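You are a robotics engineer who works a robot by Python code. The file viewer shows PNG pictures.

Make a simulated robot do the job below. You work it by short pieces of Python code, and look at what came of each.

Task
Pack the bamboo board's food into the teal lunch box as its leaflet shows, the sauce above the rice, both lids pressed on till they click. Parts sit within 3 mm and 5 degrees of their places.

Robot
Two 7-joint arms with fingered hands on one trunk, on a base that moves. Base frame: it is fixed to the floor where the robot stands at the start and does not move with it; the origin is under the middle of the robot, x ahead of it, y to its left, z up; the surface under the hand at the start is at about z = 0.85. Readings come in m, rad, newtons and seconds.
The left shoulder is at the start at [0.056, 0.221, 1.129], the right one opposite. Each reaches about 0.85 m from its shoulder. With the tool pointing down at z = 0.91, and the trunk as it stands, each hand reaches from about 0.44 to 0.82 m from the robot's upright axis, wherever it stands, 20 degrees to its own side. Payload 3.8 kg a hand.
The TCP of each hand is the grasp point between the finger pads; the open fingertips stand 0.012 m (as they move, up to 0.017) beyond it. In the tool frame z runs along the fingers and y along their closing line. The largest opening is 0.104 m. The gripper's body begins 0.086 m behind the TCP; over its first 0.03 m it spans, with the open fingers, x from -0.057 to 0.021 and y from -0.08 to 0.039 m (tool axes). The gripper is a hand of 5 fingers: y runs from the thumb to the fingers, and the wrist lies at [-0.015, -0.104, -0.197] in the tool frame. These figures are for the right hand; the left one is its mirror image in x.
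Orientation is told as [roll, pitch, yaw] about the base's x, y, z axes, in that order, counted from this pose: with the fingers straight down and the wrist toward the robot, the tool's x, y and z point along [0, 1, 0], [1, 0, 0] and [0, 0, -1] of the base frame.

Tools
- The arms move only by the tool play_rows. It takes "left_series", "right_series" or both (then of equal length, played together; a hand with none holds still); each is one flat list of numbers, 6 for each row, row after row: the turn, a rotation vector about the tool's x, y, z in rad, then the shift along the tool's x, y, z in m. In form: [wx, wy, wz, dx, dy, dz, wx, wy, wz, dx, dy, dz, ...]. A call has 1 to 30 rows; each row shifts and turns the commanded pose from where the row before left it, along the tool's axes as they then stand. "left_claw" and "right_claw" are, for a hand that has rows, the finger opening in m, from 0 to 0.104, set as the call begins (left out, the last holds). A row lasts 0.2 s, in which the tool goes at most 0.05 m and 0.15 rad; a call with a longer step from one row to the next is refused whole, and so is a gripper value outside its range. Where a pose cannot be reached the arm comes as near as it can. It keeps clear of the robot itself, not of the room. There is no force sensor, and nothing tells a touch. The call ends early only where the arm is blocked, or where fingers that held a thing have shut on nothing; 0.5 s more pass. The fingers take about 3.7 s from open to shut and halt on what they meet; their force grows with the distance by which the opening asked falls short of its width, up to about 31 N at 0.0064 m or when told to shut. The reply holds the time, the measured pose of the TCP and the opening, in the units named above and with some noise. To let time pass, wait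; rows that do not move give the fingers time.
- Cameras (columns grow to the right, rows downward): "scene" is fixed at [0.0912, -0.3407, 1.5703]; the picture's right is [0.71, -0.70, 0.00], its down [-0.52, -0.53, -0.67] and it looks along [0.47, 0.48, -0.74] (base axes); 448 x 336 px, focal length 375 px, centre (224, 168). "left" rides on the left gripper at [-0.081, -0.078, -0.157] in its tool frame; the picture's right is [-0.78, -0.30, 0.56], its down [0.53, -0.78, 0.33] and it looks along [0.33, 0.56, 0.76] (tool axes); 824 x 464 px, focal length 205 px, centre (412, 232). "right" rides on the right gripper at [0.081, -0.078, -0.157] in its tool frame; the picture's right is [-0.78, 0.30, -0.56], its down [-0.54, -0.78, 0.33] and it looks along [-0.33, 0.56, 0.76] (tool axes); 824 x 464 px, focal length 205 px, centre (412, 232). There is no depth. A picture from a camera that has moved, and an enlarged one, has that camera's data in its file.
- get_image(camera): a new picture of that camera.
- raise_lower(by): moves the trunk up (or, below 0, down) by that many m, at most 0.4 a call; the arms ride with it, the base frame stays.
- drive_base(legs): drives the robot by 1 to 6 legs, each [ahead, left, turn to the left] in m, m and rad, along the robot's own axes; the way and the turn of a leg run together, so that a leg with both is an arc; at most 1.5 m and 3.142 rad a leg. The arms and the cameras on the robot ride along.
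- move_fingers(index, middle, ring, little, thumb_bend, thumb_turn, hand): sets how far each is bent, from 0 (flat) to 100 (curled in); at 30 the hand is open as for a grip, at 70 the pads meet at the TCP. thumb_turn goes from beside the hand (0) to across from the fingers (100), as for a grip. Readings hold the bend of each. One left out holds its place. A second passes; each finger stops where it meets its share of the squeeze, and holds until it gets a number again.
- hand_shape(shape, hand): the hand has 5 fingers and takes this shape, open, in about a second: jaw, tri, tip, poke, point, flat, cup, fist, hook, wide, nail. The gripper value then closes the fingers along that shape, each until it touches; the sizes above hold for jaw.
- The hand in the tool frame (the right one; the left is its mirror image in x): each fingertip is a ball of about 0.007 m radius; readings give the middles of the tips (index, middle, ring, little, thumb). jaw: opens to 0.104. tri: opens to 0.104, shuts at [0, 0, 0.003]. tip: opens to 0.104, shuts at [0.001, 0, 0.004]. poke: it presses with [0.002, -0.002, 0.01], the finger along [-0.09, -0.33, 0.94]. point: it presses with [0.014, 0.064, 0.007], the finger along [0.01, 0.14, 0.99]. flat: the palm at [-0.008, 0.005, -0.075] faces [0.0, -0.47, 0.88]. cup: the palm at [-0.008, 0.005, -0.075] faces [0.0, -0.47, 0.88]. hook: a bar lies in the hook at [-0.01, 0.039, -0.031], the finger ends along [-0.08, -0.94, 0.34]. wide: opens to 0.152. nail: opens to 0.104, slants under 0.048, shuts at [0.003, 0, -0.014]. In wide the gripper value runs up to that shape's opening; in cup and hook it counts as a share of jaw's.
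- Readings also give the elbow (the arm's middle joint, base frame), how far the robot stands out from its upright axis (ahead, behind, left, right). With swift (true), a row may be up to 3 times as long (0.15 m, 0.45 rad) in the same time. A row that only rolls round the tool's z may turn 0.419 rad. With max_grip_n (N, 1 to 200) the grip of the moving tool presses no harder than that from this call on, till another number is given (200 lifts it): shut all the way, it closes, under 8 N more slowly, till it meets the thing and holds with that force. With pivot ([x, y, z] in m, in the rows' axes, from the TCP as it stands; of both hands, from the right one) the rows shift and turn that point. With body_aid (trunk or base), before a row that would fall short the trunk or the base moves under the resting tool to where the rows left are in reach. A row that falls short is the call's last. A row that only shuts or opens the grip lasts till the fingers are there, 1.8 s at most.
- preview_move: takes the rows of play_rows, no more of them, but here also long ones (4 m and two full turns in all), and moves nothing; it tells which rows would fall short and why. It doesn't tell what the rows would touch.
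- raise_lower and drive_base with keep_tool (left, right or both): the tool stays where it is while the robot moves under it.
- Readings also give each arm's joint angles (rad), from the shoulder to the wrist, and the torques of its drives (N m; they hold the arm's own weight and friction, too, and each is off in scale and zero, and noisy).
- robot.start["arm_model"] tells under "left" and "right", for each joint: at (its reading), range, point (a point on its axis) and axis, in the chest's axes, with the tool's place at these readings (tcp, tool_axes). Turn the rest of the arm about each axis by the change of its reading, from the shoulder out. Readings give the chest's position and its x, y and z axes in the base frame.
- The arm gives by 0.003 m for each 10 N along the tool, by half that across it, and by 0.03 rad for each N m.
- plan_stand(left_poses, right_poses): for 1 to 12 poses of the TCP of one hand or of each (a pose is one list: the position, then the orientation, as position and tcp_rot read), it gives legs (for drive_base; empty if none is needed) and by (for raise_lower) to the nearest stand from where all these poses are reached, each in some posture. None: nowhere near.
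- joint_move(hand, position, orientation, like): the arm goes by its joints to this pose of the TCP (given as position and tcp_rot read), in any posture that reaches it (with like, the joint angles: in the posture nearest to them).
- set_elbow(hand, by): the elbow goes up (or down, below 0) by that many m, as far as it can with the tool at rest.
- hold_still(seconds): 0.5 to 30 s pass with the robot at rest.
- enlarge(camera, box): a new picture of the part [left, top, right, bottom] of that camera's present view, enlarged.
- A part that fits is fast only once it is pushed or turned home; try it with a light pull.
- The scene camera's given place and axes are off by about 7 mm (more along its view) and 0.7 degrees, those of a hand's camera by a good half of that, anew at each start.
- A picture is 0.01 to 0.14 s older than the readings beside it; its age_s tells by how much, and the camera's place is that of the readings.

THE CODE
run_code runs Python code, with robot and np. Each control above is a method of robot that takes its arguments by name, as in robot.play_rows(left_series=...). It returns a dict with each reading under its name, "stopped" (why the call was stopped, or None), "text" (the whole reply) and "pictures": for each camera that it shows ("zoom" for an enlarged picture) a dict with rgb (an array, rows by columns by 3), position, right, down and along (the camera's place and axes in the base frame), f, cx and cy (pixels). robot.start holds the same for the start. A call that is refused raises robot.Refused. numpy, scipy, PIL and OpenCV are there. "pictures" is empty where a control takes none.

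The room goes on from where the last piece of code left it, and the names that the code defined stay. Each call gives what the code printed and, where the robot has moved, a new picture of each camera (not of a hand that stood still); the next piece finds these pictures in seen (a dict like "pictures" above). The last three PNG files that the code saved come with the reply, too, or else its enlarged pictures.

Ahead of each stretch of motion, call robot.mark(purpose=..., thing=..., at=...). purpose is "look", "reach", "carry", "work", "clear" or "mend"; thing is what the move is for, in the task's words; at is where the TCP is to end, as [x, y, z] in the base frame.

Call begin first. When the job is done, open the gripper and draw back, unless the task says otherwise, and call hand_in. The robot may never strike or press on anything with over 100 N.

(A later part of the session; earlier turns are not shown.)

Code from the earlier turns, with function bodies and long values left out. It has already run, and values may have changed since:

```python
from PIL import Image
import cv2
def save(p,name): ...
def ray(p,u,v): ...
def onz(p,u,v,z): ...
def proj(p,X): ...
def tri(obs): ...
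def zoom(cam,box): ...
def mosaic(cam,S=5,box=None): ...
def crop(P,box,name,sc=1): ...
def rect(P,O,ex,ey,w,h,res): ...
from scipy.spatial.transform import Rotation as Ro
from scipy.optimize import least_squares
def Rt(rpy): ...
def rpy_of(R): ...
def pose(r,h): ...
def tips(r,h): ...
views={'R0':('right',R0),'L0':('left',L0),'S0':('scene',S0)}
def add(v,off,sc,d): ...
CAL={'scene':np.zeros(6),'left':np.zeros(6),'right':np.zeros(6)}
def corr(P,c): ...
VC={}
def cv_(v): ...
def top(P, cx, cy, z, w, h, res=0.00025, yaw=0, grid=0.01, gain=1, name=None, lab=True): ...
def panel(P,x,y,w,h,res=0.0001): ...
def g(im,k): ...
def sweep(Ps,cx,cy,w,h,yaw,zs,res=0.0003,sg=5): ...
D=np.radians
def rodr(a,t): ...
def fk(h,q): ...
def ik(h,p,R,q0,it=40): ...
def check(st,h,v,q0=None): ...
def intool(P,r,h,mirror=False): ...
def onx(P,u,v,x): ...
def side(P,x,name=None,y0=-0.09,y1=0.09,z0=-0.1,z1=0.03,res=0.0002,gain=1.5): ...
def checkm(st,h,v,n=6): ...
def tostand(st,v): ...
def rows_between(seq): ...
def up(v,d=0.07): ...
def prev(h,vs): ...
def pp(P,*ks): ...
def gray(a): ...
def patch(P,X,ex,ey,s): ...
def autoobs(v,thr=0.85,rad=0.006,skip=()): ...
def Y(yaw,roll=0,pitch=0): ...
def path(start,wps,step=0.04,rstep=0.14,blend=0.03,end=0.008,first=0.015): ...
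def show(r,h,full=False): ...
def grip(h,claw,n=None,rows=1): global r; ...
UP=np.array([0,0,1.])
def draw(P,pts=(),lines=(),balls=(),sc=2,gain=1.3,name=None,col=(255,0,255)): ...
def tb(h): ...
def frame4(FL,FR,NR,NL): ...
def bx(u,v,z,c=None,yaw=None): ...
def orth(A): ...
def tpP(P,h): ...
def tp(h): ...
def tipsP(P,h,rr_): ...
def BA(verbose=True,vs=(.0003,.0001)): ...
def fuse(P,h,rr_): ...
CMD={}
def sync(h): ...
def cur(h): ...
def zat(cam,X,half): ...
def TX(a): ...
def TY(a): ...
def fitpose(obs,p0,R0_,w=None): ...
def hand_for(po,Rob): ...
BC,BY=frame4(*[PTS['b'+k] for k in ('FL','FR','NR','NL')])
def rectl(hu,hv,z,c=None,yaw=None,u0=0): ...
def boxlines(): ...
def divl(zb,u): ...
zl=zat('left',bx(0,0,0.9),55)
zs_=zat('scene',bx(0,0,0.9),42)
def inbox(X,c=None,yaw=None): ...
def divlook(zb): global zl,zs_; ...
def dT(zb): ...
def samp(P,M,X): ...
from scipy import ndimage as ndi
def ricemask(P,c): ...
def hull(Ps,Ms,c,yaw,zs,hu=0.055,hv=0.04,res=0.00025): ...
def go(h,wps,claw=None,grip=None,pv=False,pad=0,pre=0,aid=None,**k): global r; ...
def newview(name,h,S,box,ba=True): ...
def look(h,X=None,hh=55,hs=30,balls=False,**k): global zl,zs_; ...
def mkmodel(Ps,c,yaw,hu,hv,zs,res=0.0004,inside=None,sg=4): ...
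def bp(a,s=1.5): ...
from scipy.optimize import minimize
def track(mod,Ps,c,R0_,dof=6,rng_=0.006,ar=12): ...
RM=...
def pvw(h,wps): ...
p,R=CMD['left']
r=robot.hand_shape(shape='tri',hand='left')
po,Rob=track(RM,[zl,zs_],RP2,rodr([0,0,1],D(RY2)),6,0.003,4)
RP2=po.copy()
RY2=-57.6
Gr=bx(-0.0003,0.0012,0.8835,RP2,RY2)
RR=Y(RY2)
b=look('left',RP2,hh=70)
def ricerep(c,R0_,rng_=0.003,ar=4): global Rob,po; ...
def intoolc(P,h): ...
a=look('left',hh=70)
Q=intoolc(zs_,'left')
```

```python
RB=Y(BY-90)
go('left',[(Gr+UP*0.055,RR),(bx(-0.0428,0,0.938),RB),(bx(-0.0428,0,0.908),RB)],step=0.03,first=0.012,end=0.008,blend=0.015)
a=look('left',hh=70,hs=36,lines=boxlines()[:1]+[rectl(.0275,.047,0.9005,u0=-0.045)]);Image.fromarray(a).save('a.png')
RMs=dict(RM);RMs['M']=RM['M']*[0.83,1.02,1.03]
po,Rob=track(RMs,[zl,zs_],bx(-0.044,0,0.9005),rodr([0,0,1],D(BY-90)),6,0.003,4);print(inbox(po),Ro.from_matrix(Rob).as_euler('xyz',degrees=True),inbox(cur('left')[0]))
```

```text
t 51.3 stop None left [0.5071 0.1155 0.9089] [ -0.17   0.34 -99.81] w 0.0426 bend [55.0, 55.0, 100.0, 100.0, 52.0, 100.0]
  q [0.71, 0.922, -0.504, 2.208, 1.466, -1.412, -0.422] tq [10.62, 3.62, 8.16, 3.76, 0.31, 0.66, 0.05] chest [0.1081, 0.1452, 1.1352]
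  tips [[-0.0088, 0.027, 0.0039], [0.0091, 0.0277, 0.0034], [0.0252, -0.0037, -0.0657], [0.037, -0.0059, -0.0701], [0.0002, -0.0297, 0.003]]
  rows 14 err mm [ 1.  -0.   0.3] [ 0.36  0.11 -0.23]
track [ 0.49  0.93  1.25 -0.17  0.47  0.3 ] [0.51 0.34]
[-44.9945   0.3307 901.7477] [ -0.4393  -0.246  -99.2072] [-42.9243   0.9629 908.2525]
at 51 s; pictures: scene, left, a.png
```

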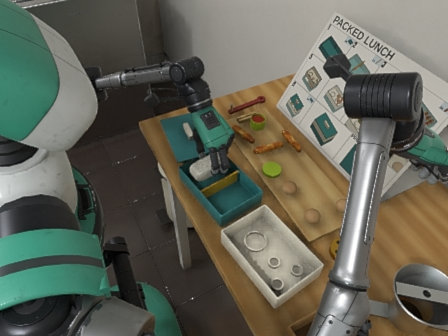

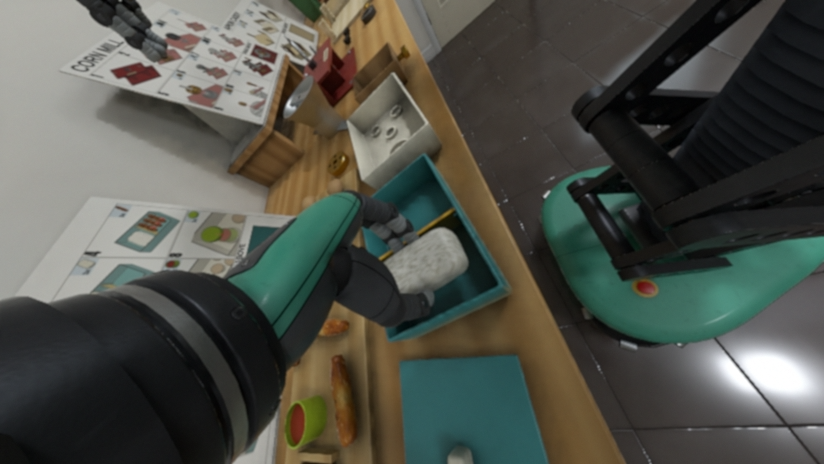

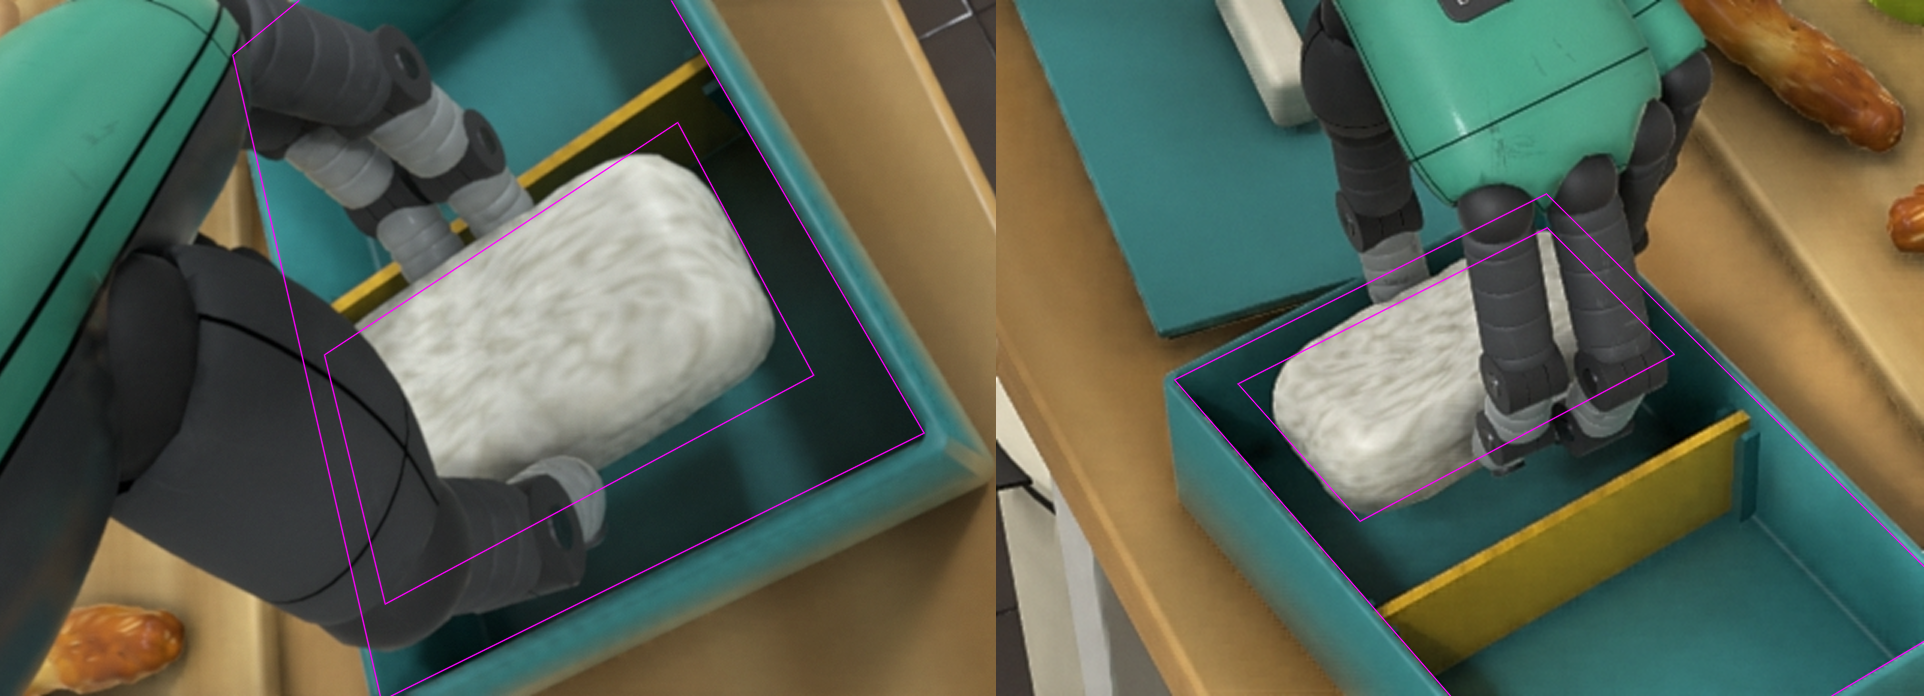

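```python
go('left',[(bx(-0.0424,-0.0003,0.8885),RB)],step=0.008,end=0.004,first=0.008)
a=look('left',hh=70,hs=36)
grip('left',0.047,rows=1)
b=look('left',hh=70,hs=36,lines=boxlines()[:1]);Image.fromarray(np.vstack([a,b])).save('a.png')
```

```text
t 52.4 stop None left [0.5065 0.1153 0.889 ] [ -0.17   0.34 -99.92] w 0.0426 bend [55.0, 55.0, 100.0, 100.0, 52.0, 100.0]
  q [0.663, 0.932, -0.517, 2.203, 1.438, -1.37, -0.452] tq [9.5, 4.3, 8.08, 3.95, 0.43, 0.63, 0.05] chest [0.108, 0.1452, 1.1352]
  tips [[-0.0088, 0.027, 0.0039], [0.0091, 0.0277, 0.0034], [0.0252, -0.0037, -0.0657], [0.037, -0.0059, -0.0701], [0.0002, -0.0297, 0.003]]
  rows 4 err mm [1.4 0.3 0.1] [ 0.35  0.03 -0.33]
t 54.3 stop None left [0.5063 0.1152 0.8894] [ -0.06   0.11 -99.69] w 0.0465 bend [53.0, 54.0, 100.0, 100.0, 51.0, 100.0]
  q [0.661, 0.932, -0.515, 2.204, 1.436, -1.368, -0.454] tq [8.43, 4.51, 7.0, 3.46, 0.33, 0.38, 0.05] chest [0.1078, 0.1455, 1.1353]
  tips [[-0.0093, 0.0297, 0.0036], [0.0091, 0.0283, 0.0032], [0.0252, -0.0037, -0.0657], [0.037, -0.0059, -0.0701], [0.0001, -0.0314, 0.0027]]
at 54 s; pictures: scene, left, a.png
```

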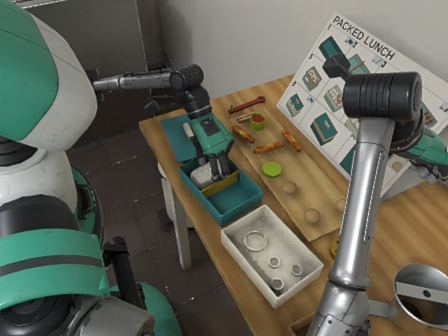

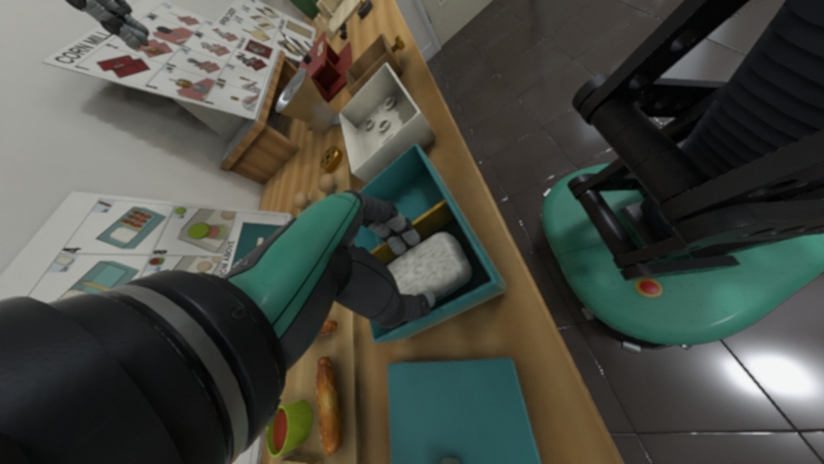

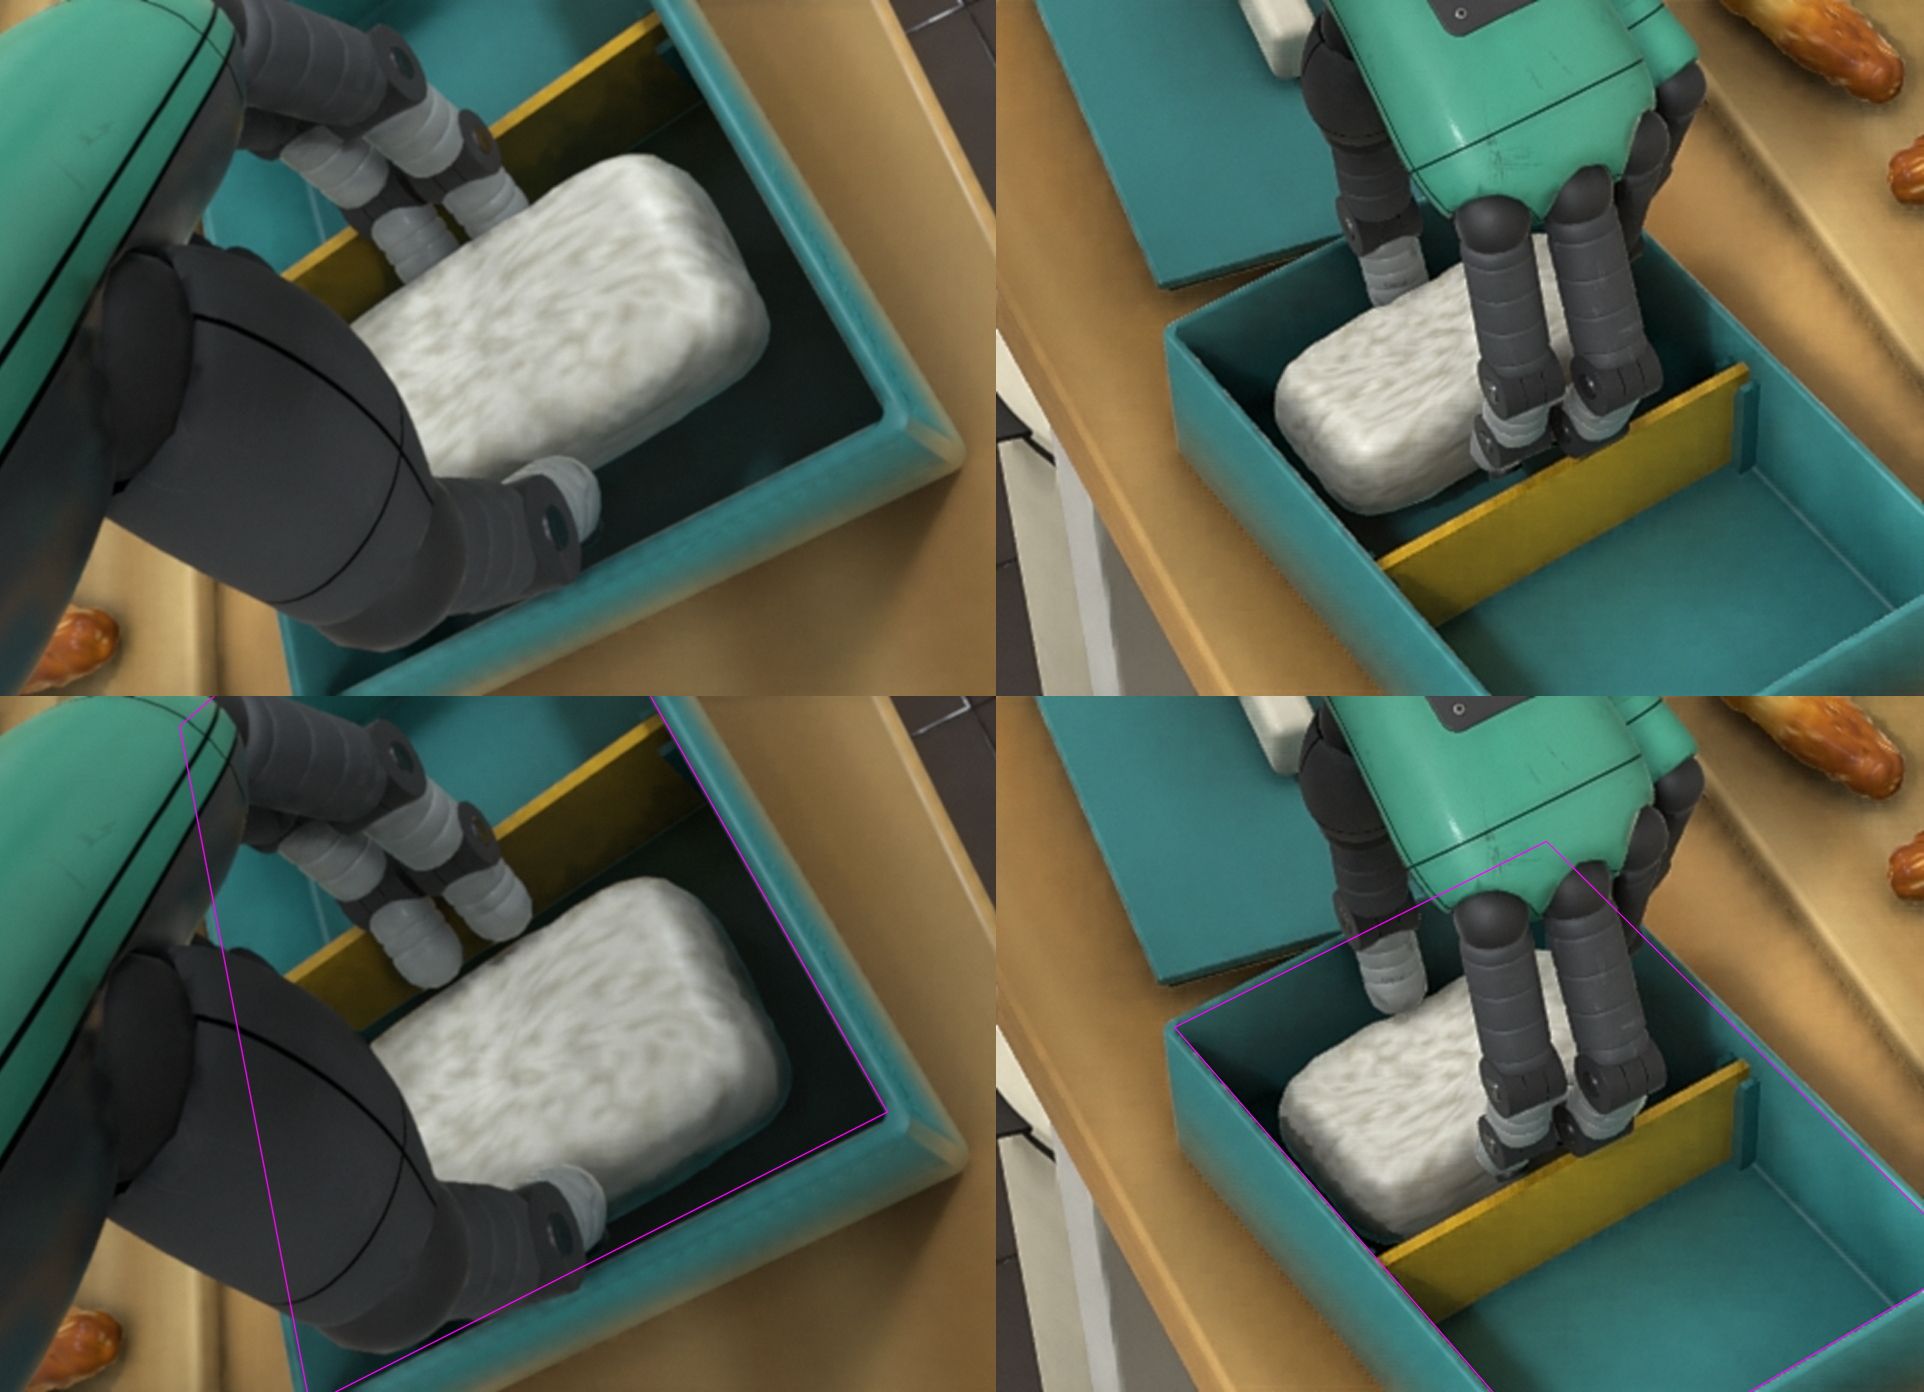

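```python
robot.mark(purpose='clear',thing='rice',at=list(bx(-0.0424,0,0.93)))
go('left',[(bx(-0.0424,-0.0003,0.93),RB)],step=0.03,end=0.03,first=0.012)
a=look('left',bx(-0.045,0,0.87),hh=70,hs=36,lines=boxlines()[:1]+[rectl(.0275,.047,0.8685,u0=-0.045)]);Image.fromarray(a).save('a.png')
po,Rob=track(RM,[zl,zs_],bx(-0.045,0,0.868),rodr([0,0,1],D(BY-90)),6,0.004,6);print(inbox(po),Ro.from_matrix(Rob).as_euler('xyz',degrees=True))
```

```text
t 55.5 stop None left [0.5057 0.1137 0.9278] [ -0.06   0.23 -99.69] w 0.0471 bend [52.0, 52.0, 96.0, 97.0, 51.0, 100.0]
  q [0.756, 0.913, -0.49, 2.211, 1.494, -1.447, -0.394] tq [9.69, 3.5, 7.87, 3.34, 0.32, 0.51, 0.05] chest [0.1079, 0.1451, 1.1352]
  tips [[-0.0093, 0.0297, 0.0036], [0.009, 0.0305, 0.0039], [0.0249, -0.0052, -0.058], [0.0372, -0.0085, -0.0635], [0.0001, -0.0314, 0.0027]]
  rows 3 err mm [-0.1 -0.9 -2.5] [ 0.23  0.08 -0.21]
track [ 1.9   1.29  2.61 -0.25  0.17  0.76] [0.54 0.36]
[-46.5806   1.6569 870.6128] [ -0.1259  -0.2698 -98.7478]
at 55 s; pictures: scene, left, a.png
```

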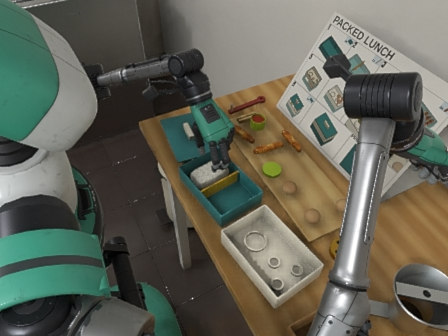

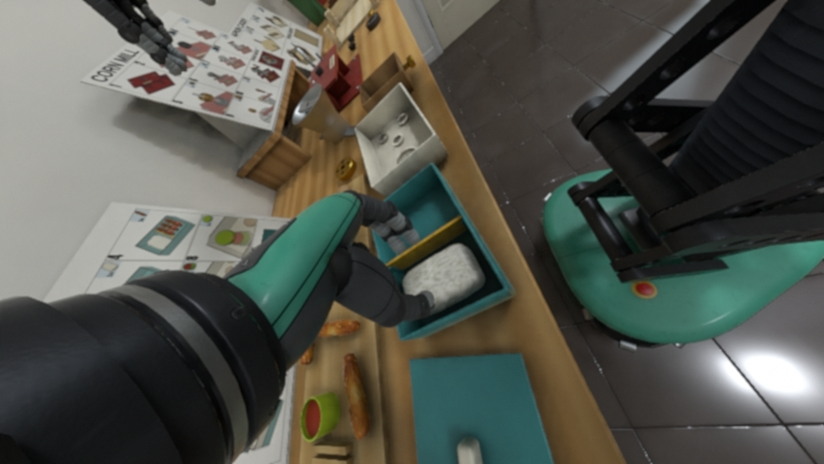

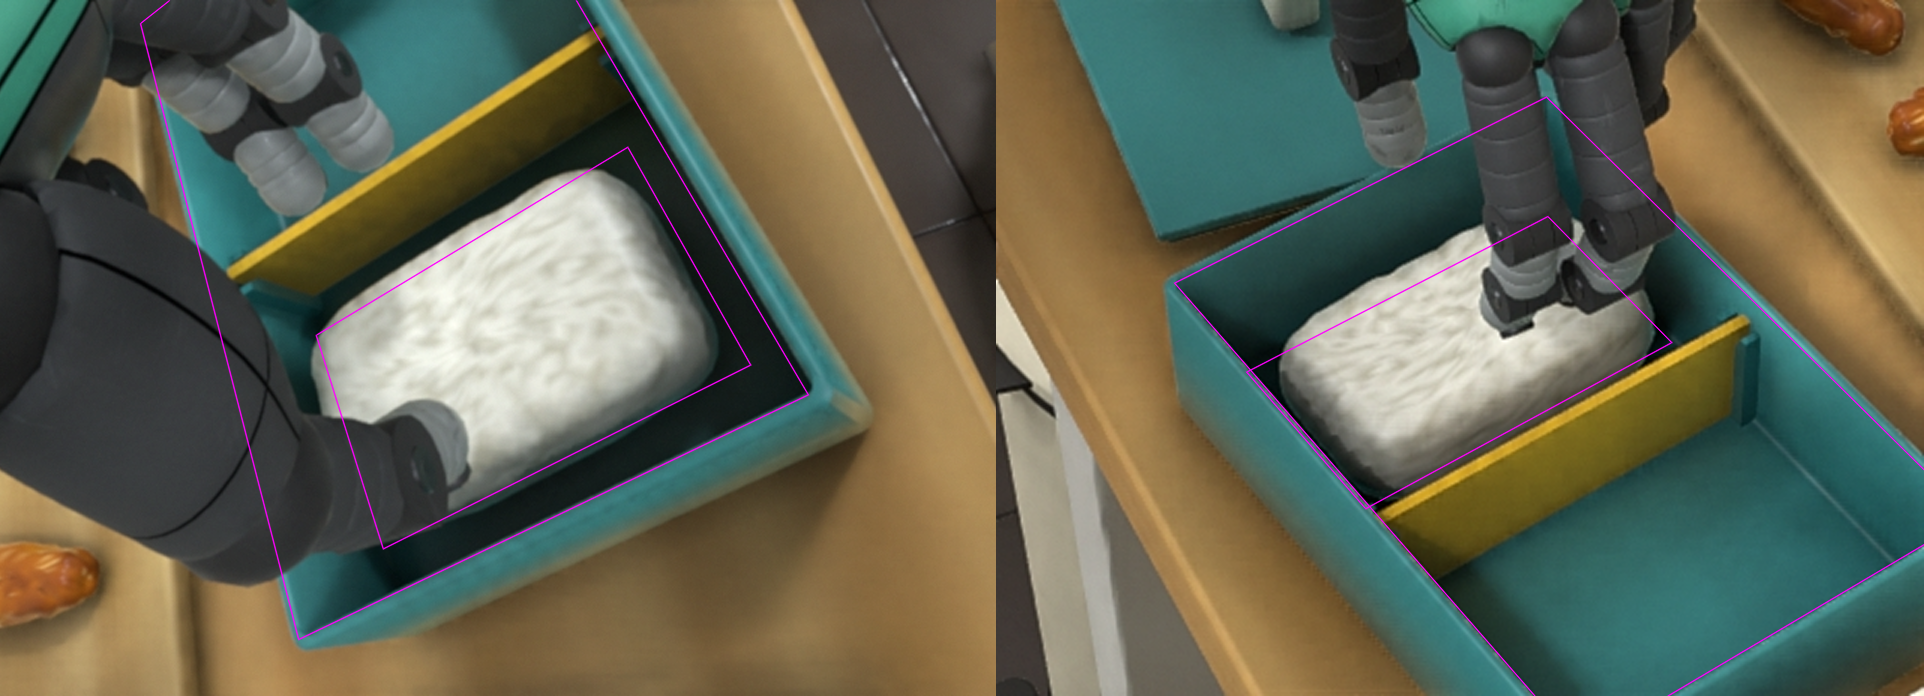

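```python
def teal(a): a=a.astype(np.float32);return ((a[...,1]+a[...,2])/2-a[...,0])/(a.sum(-1)/3+10)
def white(a): a=a.astype(np.float32);return 0.35-(a[...,0]-a[...,2])/(a.sum(-1)/3+10)-np.clip(teal(a),0,9)*2
def lime(a): a=a.astype(np.float32);return (a[...,1]-np.maximum(a[...,0],a[...,2]*1.3))/(a.sum(-1)/3+10)*1.5
def box_sil(P,c,R,half,rad,n=30):
    o=R.T@(P['position']-c);h=np.array(half)-rad;X=[];N=[]
    for ax in range(3):
        i,j=[k for k in range(3) if k!=ax]
        for si in(-1,1):
            for sj in(-1,1):
                if (si*o[i]>half[i])==(sj*o[j]>half[j]): continue
                for t in np.linspace(-1,1,max(3,int(n*half[ax]/0.06)))*max(h[ax]-0.004,0):
                    x=np.zeros(3);x[ax]=t;x[i]=si*h[i];x[j]=sj*h[j];e=np.eye(3)[ax]
                    nn=np.cross(e,x-o);nn/=np.linalg.norm(nn)
                    if nn[i]*si+nn[j]*sj<0: nn=-nn
                    X.append(x+nn*rad);N.append(nn)
    return np.array(X),np.array(N)
def findedges(P,X,N,chan,rng_=0.003,lo=0.1,hi=-0.1):
    uv=proj(P,X);d=proj(P,X+N*0.001)-uv
    ts=np.linspace(-1,1,81)*rng_*1000
    S=(uv[:,None]+ts[None,:,None]*d[:,None]-0.5).astype(np.float32)
    H,W=P['rgb'].shape[:2]
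    ok=(S.min((1,2))>1)&(S[...,0].max(1)<W-2)&(S[...,1].max(1)<H-2)
    rgb=cv2.remap(P['rgb'],S[...,0],S[...,1],cv2.INTER_LINEAR);c=chan(rgb)
    gd=-ndi.gaussian_filter1d(c,2,axis=1,order=1);k=gd[:,8:-8].argmax(1)+8;i=np.arange(len(X))
    ok&=(c[i,np.maximum(k-14,0)]>lo)&(c[i,np.minimum(k+14,80)]<hi)
    return ok,uv+ts[k][:,None]*d
def raysd(P,uv):
    d=P['along']+np.outer(uv[:,0]-P['cx'],P['right'])/P['f']+np.outer(uv[:,1]-P['cy'],P['down'])/P['f'];return d/np.linalg.norm(d,axis=1)[:,None]
def fitsil(Ps,c,R,silf,chan,sig,rng_=0.003,it=3,quiet=False,**k):
    c0,R00=np.array(c,float),R;x=np.zeros(6)
    for _ in range(it):
        c=c0+x[:3];R=Ro.from_rotvec(x[3:]).as_matrix()@R00;E=[]
        for P in Ps:
            X,N=silf(P,c,R);ok,uv=findedges(P,c+X@R.T,N@R.T,chan,rng_ if _<it-1 else 0.002,**k);E.append((P['position'],X[ok],N[ok]@R.T,raysd(P,uv[ok])))
        def f(x):
            R=Ro.from_rotvec(x[3:]).as_matrix()@R00;res=[]
            for o,X,N,d in E:
                W_=c0+x[:3]+X@R.T-o;res.append(((W_-d*(W_*d).sum(1)[:,None])*N).sum(1)/0.0004)
            return np.concatenate(res+[x/np.array(sig)])
        s=least_squares(f,x,x_scale=0.001,loss='soft_l1',f_scale=0.7);x=s.x
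    if not quiet: print('sil n',[len(e[1]) for e in E],'dx',(x[:3]*1000).round(2),np.degrees(x[3:]).round(2),'res mean/med',(s.fun[:-6].mean()*0.4).round(2),(np.median(np.abs(s.fun[:-6]))*0.4).round(2))
    return c0+x[:3],Ro.from_rotvec(x[3:]).as_matrix()@R00
def RZ(a): return rodr([0,0,1],D(a))
bsil=lambda P,c,R:box_sil(P,c,R,(0.06,0.09,0.0225),0.0015)
c_,R_=fitsil([cv_(v) for v in ('S0','R0','L0','L1','L2','L3','L4')],[BC[0],BC[1],0.873],RZ(BY),bsil,teal,[.01]*3+[.001,.001,.05]);print(c_,Ro.from_matrix(R_).as_euler('xyz',degrees=True))
BZ=c_[2]
c0_,R0_=fitsil([cv_('S0')],c_,R_,bsil,teal,[.01,.01,1e-6,1e-6,1e-6,.05])
SOFF=c_-c0_
def updbox(zs_):
    global BC,BY
    c,R=fitsil([zs_],np.array([BC[0],BC[1],BZ]),RZ(BY),bsil,teal,[.02,.02,1e-6,1e-6,1e-6,.2],rng_=0.005)
    BC=c+SOFF;BY=np.degrees(np.arctan2(R[1,0],R[0,0]));print('box',BC,BY)
def register(P):
    c0=np.array([BC[0],BC[1],BZ]);c,R=fitsil([P],c0,RZ(BY),bsil,teal,[.0007]*3+[.001]*3)
    M=RZ(BY)@R.T;Q=dict(P);Q['position']=c0+M@(P['position']-c)
    for k in ('right','down','along'): Q[k]=M@P[k]
    return Q
zs_=zat('scene',bx(0,0,0.875),42);updbox(zs_)
def hview(h,box,S=4): return corr(fuse(mosaic(h,S,box),h,r),CAL[h])
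Lq=register(hview('left',[330,140,560,370]))
Rq=register(hview('right',[0,230,210,440]))
def tracks(mod,Ps,c,R0_,fixz=False):
    T=mod['T'];m=mod['m']
    def sc(x,each=False):
        X=c+x[:3]*1e-3*[1,1,0 if fixz else 1]+(mod['M']*[1+x[6]/50,1+x[7]/50,1])@(Ro.from_rotvec(np.radians(x[3:6])).as_matrix()@R0_).T
        s=[float((bp(samp(P,P['rgb'],X))*T)[m].mean()/np.sqrt((T[m]**2).mean())) for P in Ps]
        return np.round(s,2) if each else -sum(s)
    s=minimize(sc,np.zeros(8),method='Nelder-Mead',options=dict(xatol=0.02,fatol=1e-5,maxfev=3000,initial_simplex=np.vstack([np.zeros(8),np.eye(8)*-0.8])));x=s.x
    R=Ro.from_rotvec(np.radians(x[3:6])).as_matrix()@R0_;p=c+x[:3]*1e-3*[1,1,0 if fixz else 1]
    print('scale',1+x[6:]/50,sc(x,True),'inbox',inbox(p).round(1),(Ro.from_matrix(R).as_euler('xyz',degrees=True)-[0,0,BY]).round(1));return p,R
po,Rob=tracks(RM,[Lq,zs_],po,Rob)
top(Lq,*bx(-0.045,0,0)[:2],0.875,0.11,0.13,0.00015,yaw=D(BY),name='a.png');
```

```text
sil n [74, 88, 170, 105, 94, 52, 75] dx [ 0.15 -0.04  1.06] [-0.28  0.05  0.05] res mean/med 0.05 0.17
[0.4987 0.0727 0.8741] [-0.279  -0.0001 -9.4603]
sil n [73] dx [ 0.15  0.47 -0.  ] [-0.    0.   -0.25] res mean/med 0.24 0.24
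sil n [57] dx [ 0.13  0.14 -0.  ] [-0.   -0.   -0.39] res mean/med 0.28 0.38
box [0.4986 0.0724 0.8741] -9.90343796616526
sil n [35] dx [-1.44 -0.04 -0.13] [-0.03  0.    0.03] res mean/med 0.02 0.09
sil n [49] dx [ 0.94  2.79 -0.34] [ 0.  -0.   0.1] res mean/med 0.09 0.16
scale [0.991  0.9862] [0.55 0.41] inbox [-47.2   2.4 870.7] [  0.9  -0.1 -88.6]
at 55 s; pictures: a.png
```

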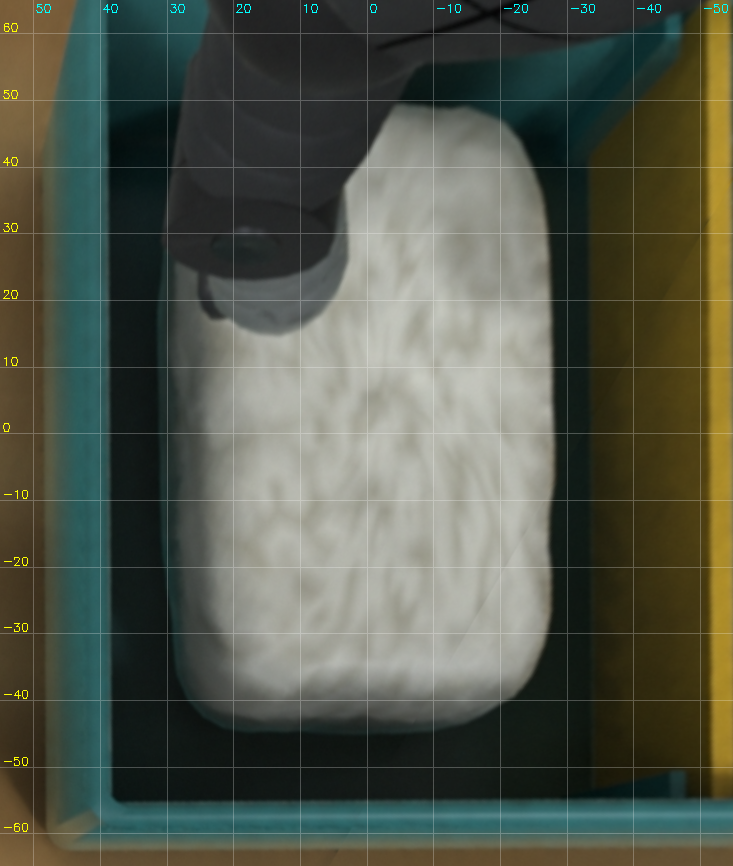

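```python
def red(a): a=a.astype(np.float32);return (a[...,0]-a[...,1]*1.42)/(a.sum(-1)/3+10)
def smask(P,c,yaw):
    ax=np.array([np.cos(D(yaw)),np.sin(D(yaw)),0]);ay=np.cross(UP,ax)
    uv=proj(P,[c+ax*a*0.045+ay*b*0.012+UP*d*0.009 for a in(-1,1) for b in(-1,1) for d in(-1,1)])
    roi=np.zeros(P['rgb'].shape[:2],np.uint8);cv2.fillConvexPoly(roi,cv2.convexHull(uv.astype(np.int32)),1)
    m=ndi.binary_opening((red(cv2.GaussianBlur(P['rgb'],(0,0),0.8))>0.12)&(roi>0),iterations=2)
    out=np.zeros_like(roi);cv2.fillConvexPoly(out,cv2.convexHull(np.argwhere(m)[:,::-1].astype(np.int32)),255);return out
SA={'A':(np.array([0.6755,0.159,0.87]),87),'B':(np.array([0.683,0.074,0.87]),-24),'C':(np.array([0.746,0.048,0.87]),-108)}
ims=[]
for k,(c,yaw) in SA.items():
    vs_=['R0','L0','S0','L1','L2']+({'A':['L3'],'B':['R1'],'C':['R1']}[k])
    Ps=[cv_(v) for v in vs_];Ms=[smask(P,c,yaw) for P in Ps]
    ax=np.array([np.cos(D(yaw)),np.sin(D(yaw)),0]);ay=np.cross(UP,ax)
    A_,B_=np.meshgrid(np.arange(-0.05,0.05,0.0002),np.arange(0.015,-0.015,-0.0002));V_=[]
    zz=np.arange(0.882,0.858,-0.0002)
    for z_ in zz:
        X=c+A_[...,None]*ax+B_[...,None]*ay+UP*(z_-c[2]);V_.append(np.min([samp(P,M,X) for P,M in zip(Ps,Ms)],0)>127)
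    V_=np.array(V_);sd_=V_.any(1);pl=V_[60]
    print(k,[(round(zz[i],3),round(A_[0][sd_[i]].min()*1000,1),round(A_[0][sd_[i]].max()*1000,1)) for i in range(20,95,10)])
    print('   lateral middle',[(a,round(B_[:,0][pl[:,int((a/1000+0.05)/0.0002)]].mean()*1000,1)) for a in (-40,-37,-25,-10,10,25,37,40)])
    im=np.vstack([sd_,pl]).astype(np.uint8)*200;im[:,::50]=100;im[10::50]=100;ims.append(im)
Image.fromarray(np.vstack(ims)).resize((1000,1620)).save('a.png')
```

```text
A [(np.float64(0.878), np.float64(-38.0), np.float64(38.6)), (np.float64(0.876), np.float64(-40.0), np.float64(40.2)), (np.float64(0.874), np.float64(-41.8), np.float64(42.0)), (np.float64(0.872), np.float64(-42.4), np.float64(42.6)), (np.float64(0.87), np.float64(-42.8), np.float64(42.8)), (np.float64(0.868), np.float64(-42.8), np.float64(42.8)), (np.float64(0.866), np.float64(-42.6), np.float64(42.6)), (np.float64(0.864), np.float64(-42.0), np.float64(41.6))]
   lateral middle [(-40, np.float64(0.4)), (-37, np.float64(0.7)), (-25, np.float64(-0.1)), (-10, np.float64(-1.0)), (10, np.float64(-1.1)), (25, np.float64(-0.9)), (37, np.float64(-1.6)), (40, np.float64(-1.9))]
B [(np.float64(0.878), np.float64(-43.0), np.float64(38.4)), (np.float64(0.876), np.float64(-43.0), np.float64(40.2)), (np.float64(0.874), np.float64(-43.0), np.float64(41.6)), (np.float64(0.872), np.float64(-43.0), np.float64(42.8)), (np.float64(0.87), np.float64(-43.0), np.float64(43.4)), (np.float64(0.868), np.float64(-42.8), np.float64(44.0)), (np.float64(0.866), np.float64(-42.4), np.float64(44.4)), (np.float64(0.864), np.float64(-42.0), np.float64(44.8))]
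   lateral middle [(-40, np.float64(1.4)), (-37, np.float64(1.8)), (-25, np.float64(1.2)), (-10, np.float64(0.6)), (10, np.float64(0.3)), (25, np.float64(0.6)), (37, np.float64(-0.0)), (40, np.float64(-0.4))]
C [(np.float64(0.878), np.float64(-38.4), np.float64(40.0)), (np.float64(0.876), np.float64(-40.0), np.float64(41.0)), (np.float64(0.874), np.float64(-41.6), np.float64(42.0)), (np.float64(0.872), np.float64(-42.4), np.float64(42.6)), (np.float64(0.87), np.float64(-42.6), np.float64(43.0)), (np.float64(0.868), np.float64(-42.6), np.float64(43.4)), (np.float64(0.866), np.float64(-42.4), np.float64(43.0)), (np.float64(0.864), np.float64(-42.0), np.float64(42.0))]
   lateral middle [(-40, np.float64(2.6)), (-37, np.float64(2.6)), (-25, np.float64(2.2)), (-10, np.float64(1.4)), (10, np.float64(1.3)), (25, np.float64(1.7)), (37, np.float64(0.5)), (40, np.float64(0.1))]
at 55 s; pictures: a.png
```

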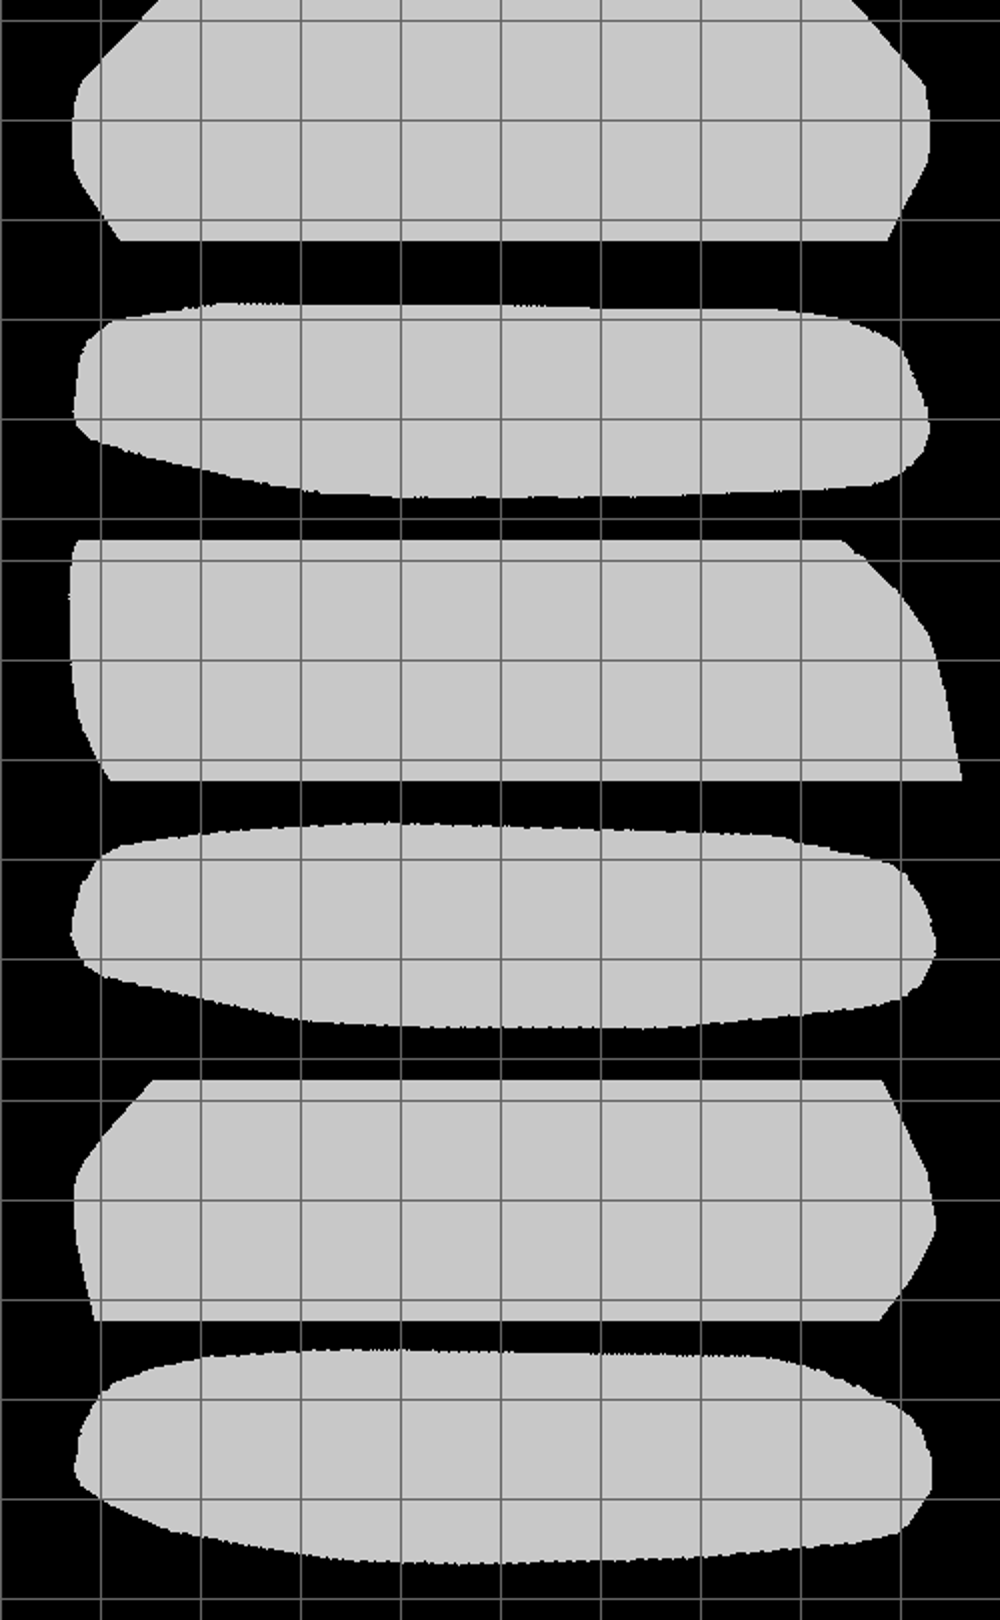

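```python
def sp(k,dl,dy):
    c,yaw=SA[k];return c+np.cross(UP,[np.cos(D(yaw)),np.sin(D(yaw)),0])*dl,yaw+dy
SP={'A':sp('A',-0.0008,-1.6),'B':sp('B',0.0006,-1.3),'C':sp('C',0.0014,-1.7)}
SM=mkmodel([cv_(v) for v in ('R0','L0','S0','L1','L2')],SP['B'][0],SP['B'][1],0.014,0.046,np.arange(0.868,0.882,0.0003),res=0.0003,inside=lambda U,V:(np.abs(U/0.007)**4+np.abs(V/0.04)**4)<1)
for k in 'AC': print(k,track(SM,[cv_(v) for v in ('R0','S0','L1')],SP[k][0],RZ(SP[k][1]),3,0.0012,2)[0])
Gs=SP['C'][0].copy();Gs[2]=0.880;Rs=Y(SP['C'][1])
pvw('left',[(Gs+UP*0.04,Rs),(Gs,Rs),(Gs+UP*0.05,Rs),(bx(0.071,0,0.93),Y(BY)),(bx(0.071,0,0.872),Y(BY))])
robot.mark(purpose='reach',thing='sausage',at=list(Gs))
r=robot.hand_shape(shape='tip',hand='left')
go('left',[(Gs+UP*0.045,Rs),(Gs+UP*0.018,Rs)],claw=0.094,step=0.04,first=0.02,end=0.008,blend=0.02)
```

```text
track [ 0.21 -0.51  0.    0.    0.   -0.21] [0.53 0.53 0.51]
A [0.6765 0.1584 0.87  ]
track [0.74 0.22 0.   0.   0.   0.7 ] [0.71 0.69 0.72]
C [0.7481 0.0478 0.87  ]
every row is in reach
t 59.4 stop None left [0.7465 0.0461 0.8947] [  -0.29    0.17 -110.18] w 0.0954 bend [33.0, 93.0, 95.0, 96.0, 33.0, 97.0]
  q [1.391, 0.311, -0.709, 0.709, 1.407, -1.593, -1.29] tq [17.78, 0.58, 5.59, 5.94, 0.68, 0.04, 0.08] chest [0.108, 0.1451, 1.1352]
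  tips [[0.0001, 0.0544, 0.0042], [0.0083, -0.0037, -0.0468], [0.0249, -0.0071, -0.0554], [0.0369, -0.0073, -0.0617], [-0.0002, -0.0546, 0.0031]]
  rows 11 err mm [-0.6 -1.2 -2.9] [ 0.24  0.21 -0.42]
at 59 s; pictures: scene, left
```

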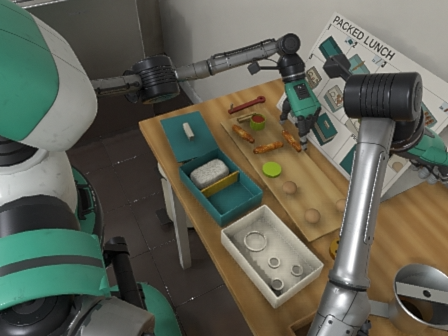

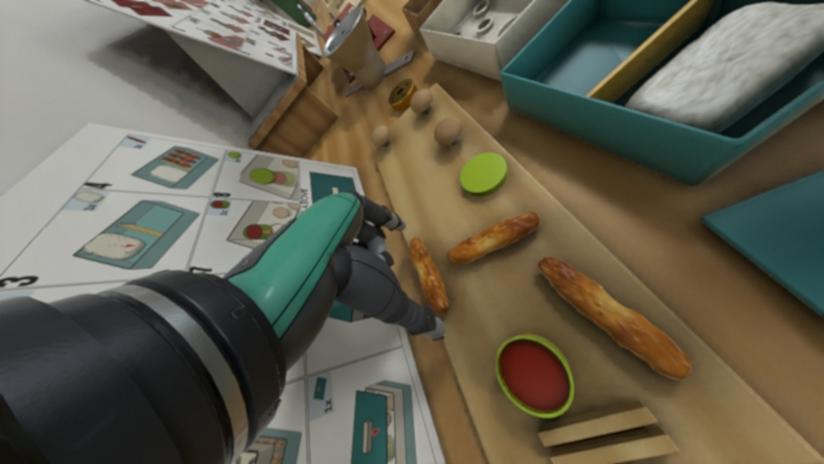

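```python
L6=newview('L6','left',4,[40,0,824,464])
zb=zat('scene',bx(0,0,0.875),42);updbox(zb)
po,Rob=tracks(RM,[L6,zb],po,Rob);RICE=(po,Rob)
tracks(RM,[L6,zb,Lq],po,Rob)
a=look('left',SP['C'][0],hh=65);Image.fromarray(a).save('a.png')
ps,Rsa=track(SM,[L6,zs_],SP['C'][0],RZ(SP['C'][1]),3,0.0012,2);print(ps)
p,R=tpP(corr(views['L6'][1],VC['L6']),'left');print('hand',p,np.degrees(rpy_of(R)),'saus in tool',R.T@(ps-p))
Image.fromarray(np.hstack([top(P,*bx(-0.045,0,0)[:2],0.875,0.10,0.13,0.00016,yaw=D(BY)) for P in (L6,zb,Lq)])).save('b.png')
```

```text
L6 [('p01', 1.1), ('p08', 1.3), ('p09', 1.5), ('p13', 1.6), ('p15', 1.5), ('p16', 1.4), ('y1', 1.0), ('y3', 1.1), ('st2', 1.8)]
scene [ 0.0047  0.0126  0.005  -0.0027  0.0016  0.0069] [0.0013 0.0014 0.0011 0.0013 0.0012 0.001 ]
left [-0.0034  0.0076 -0.0012 -0.0014  0.0016 -0.0023] [0.001  0.0008 0.001  0.0004 0.0004 0.0006]
right [ 0.0054 -0.0024  0.0037 -0.0018  0.0001 -0.0052] [0.0014 0.0012 0.0012 0.0006 0.0006 0.0007]
pt sd [0.0006 0.0006 0.0009] cost 61.09347633013058
[-0.6685 -0.3109 -0.0787 -0.1548  0.433  -0.2806]
sil n [65] dx [-0.01  0.44 -0.  ] [-0.    0.    0.19] res mean/med 0.21 0.23
box [0.4984 0.0724 0.8741] -9.71296450228091
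scale [0.9903 0.9941] [0.37 0.69] inbox [-47.1   2.4 870.7] [  0.1   0.4 -89.1]
scale [0.9907 0.9938] [0.37 0.69 0.54] inbox [-47.2   2.5 870.7] [  0.    0.4 -89.1]
track [ 0.46 -0.01  0.    0.    0.    0.61] [0.68 0.63]
[0.7478 0.0476 0.87  ]
hand [0.7472 0.0468 0.8952] [  -0.2541    0.1729 -110.0883] saus in tool [ 0.0004 -0.0008  0.0252]
at 59 s; pictures: a.png, b.png
```

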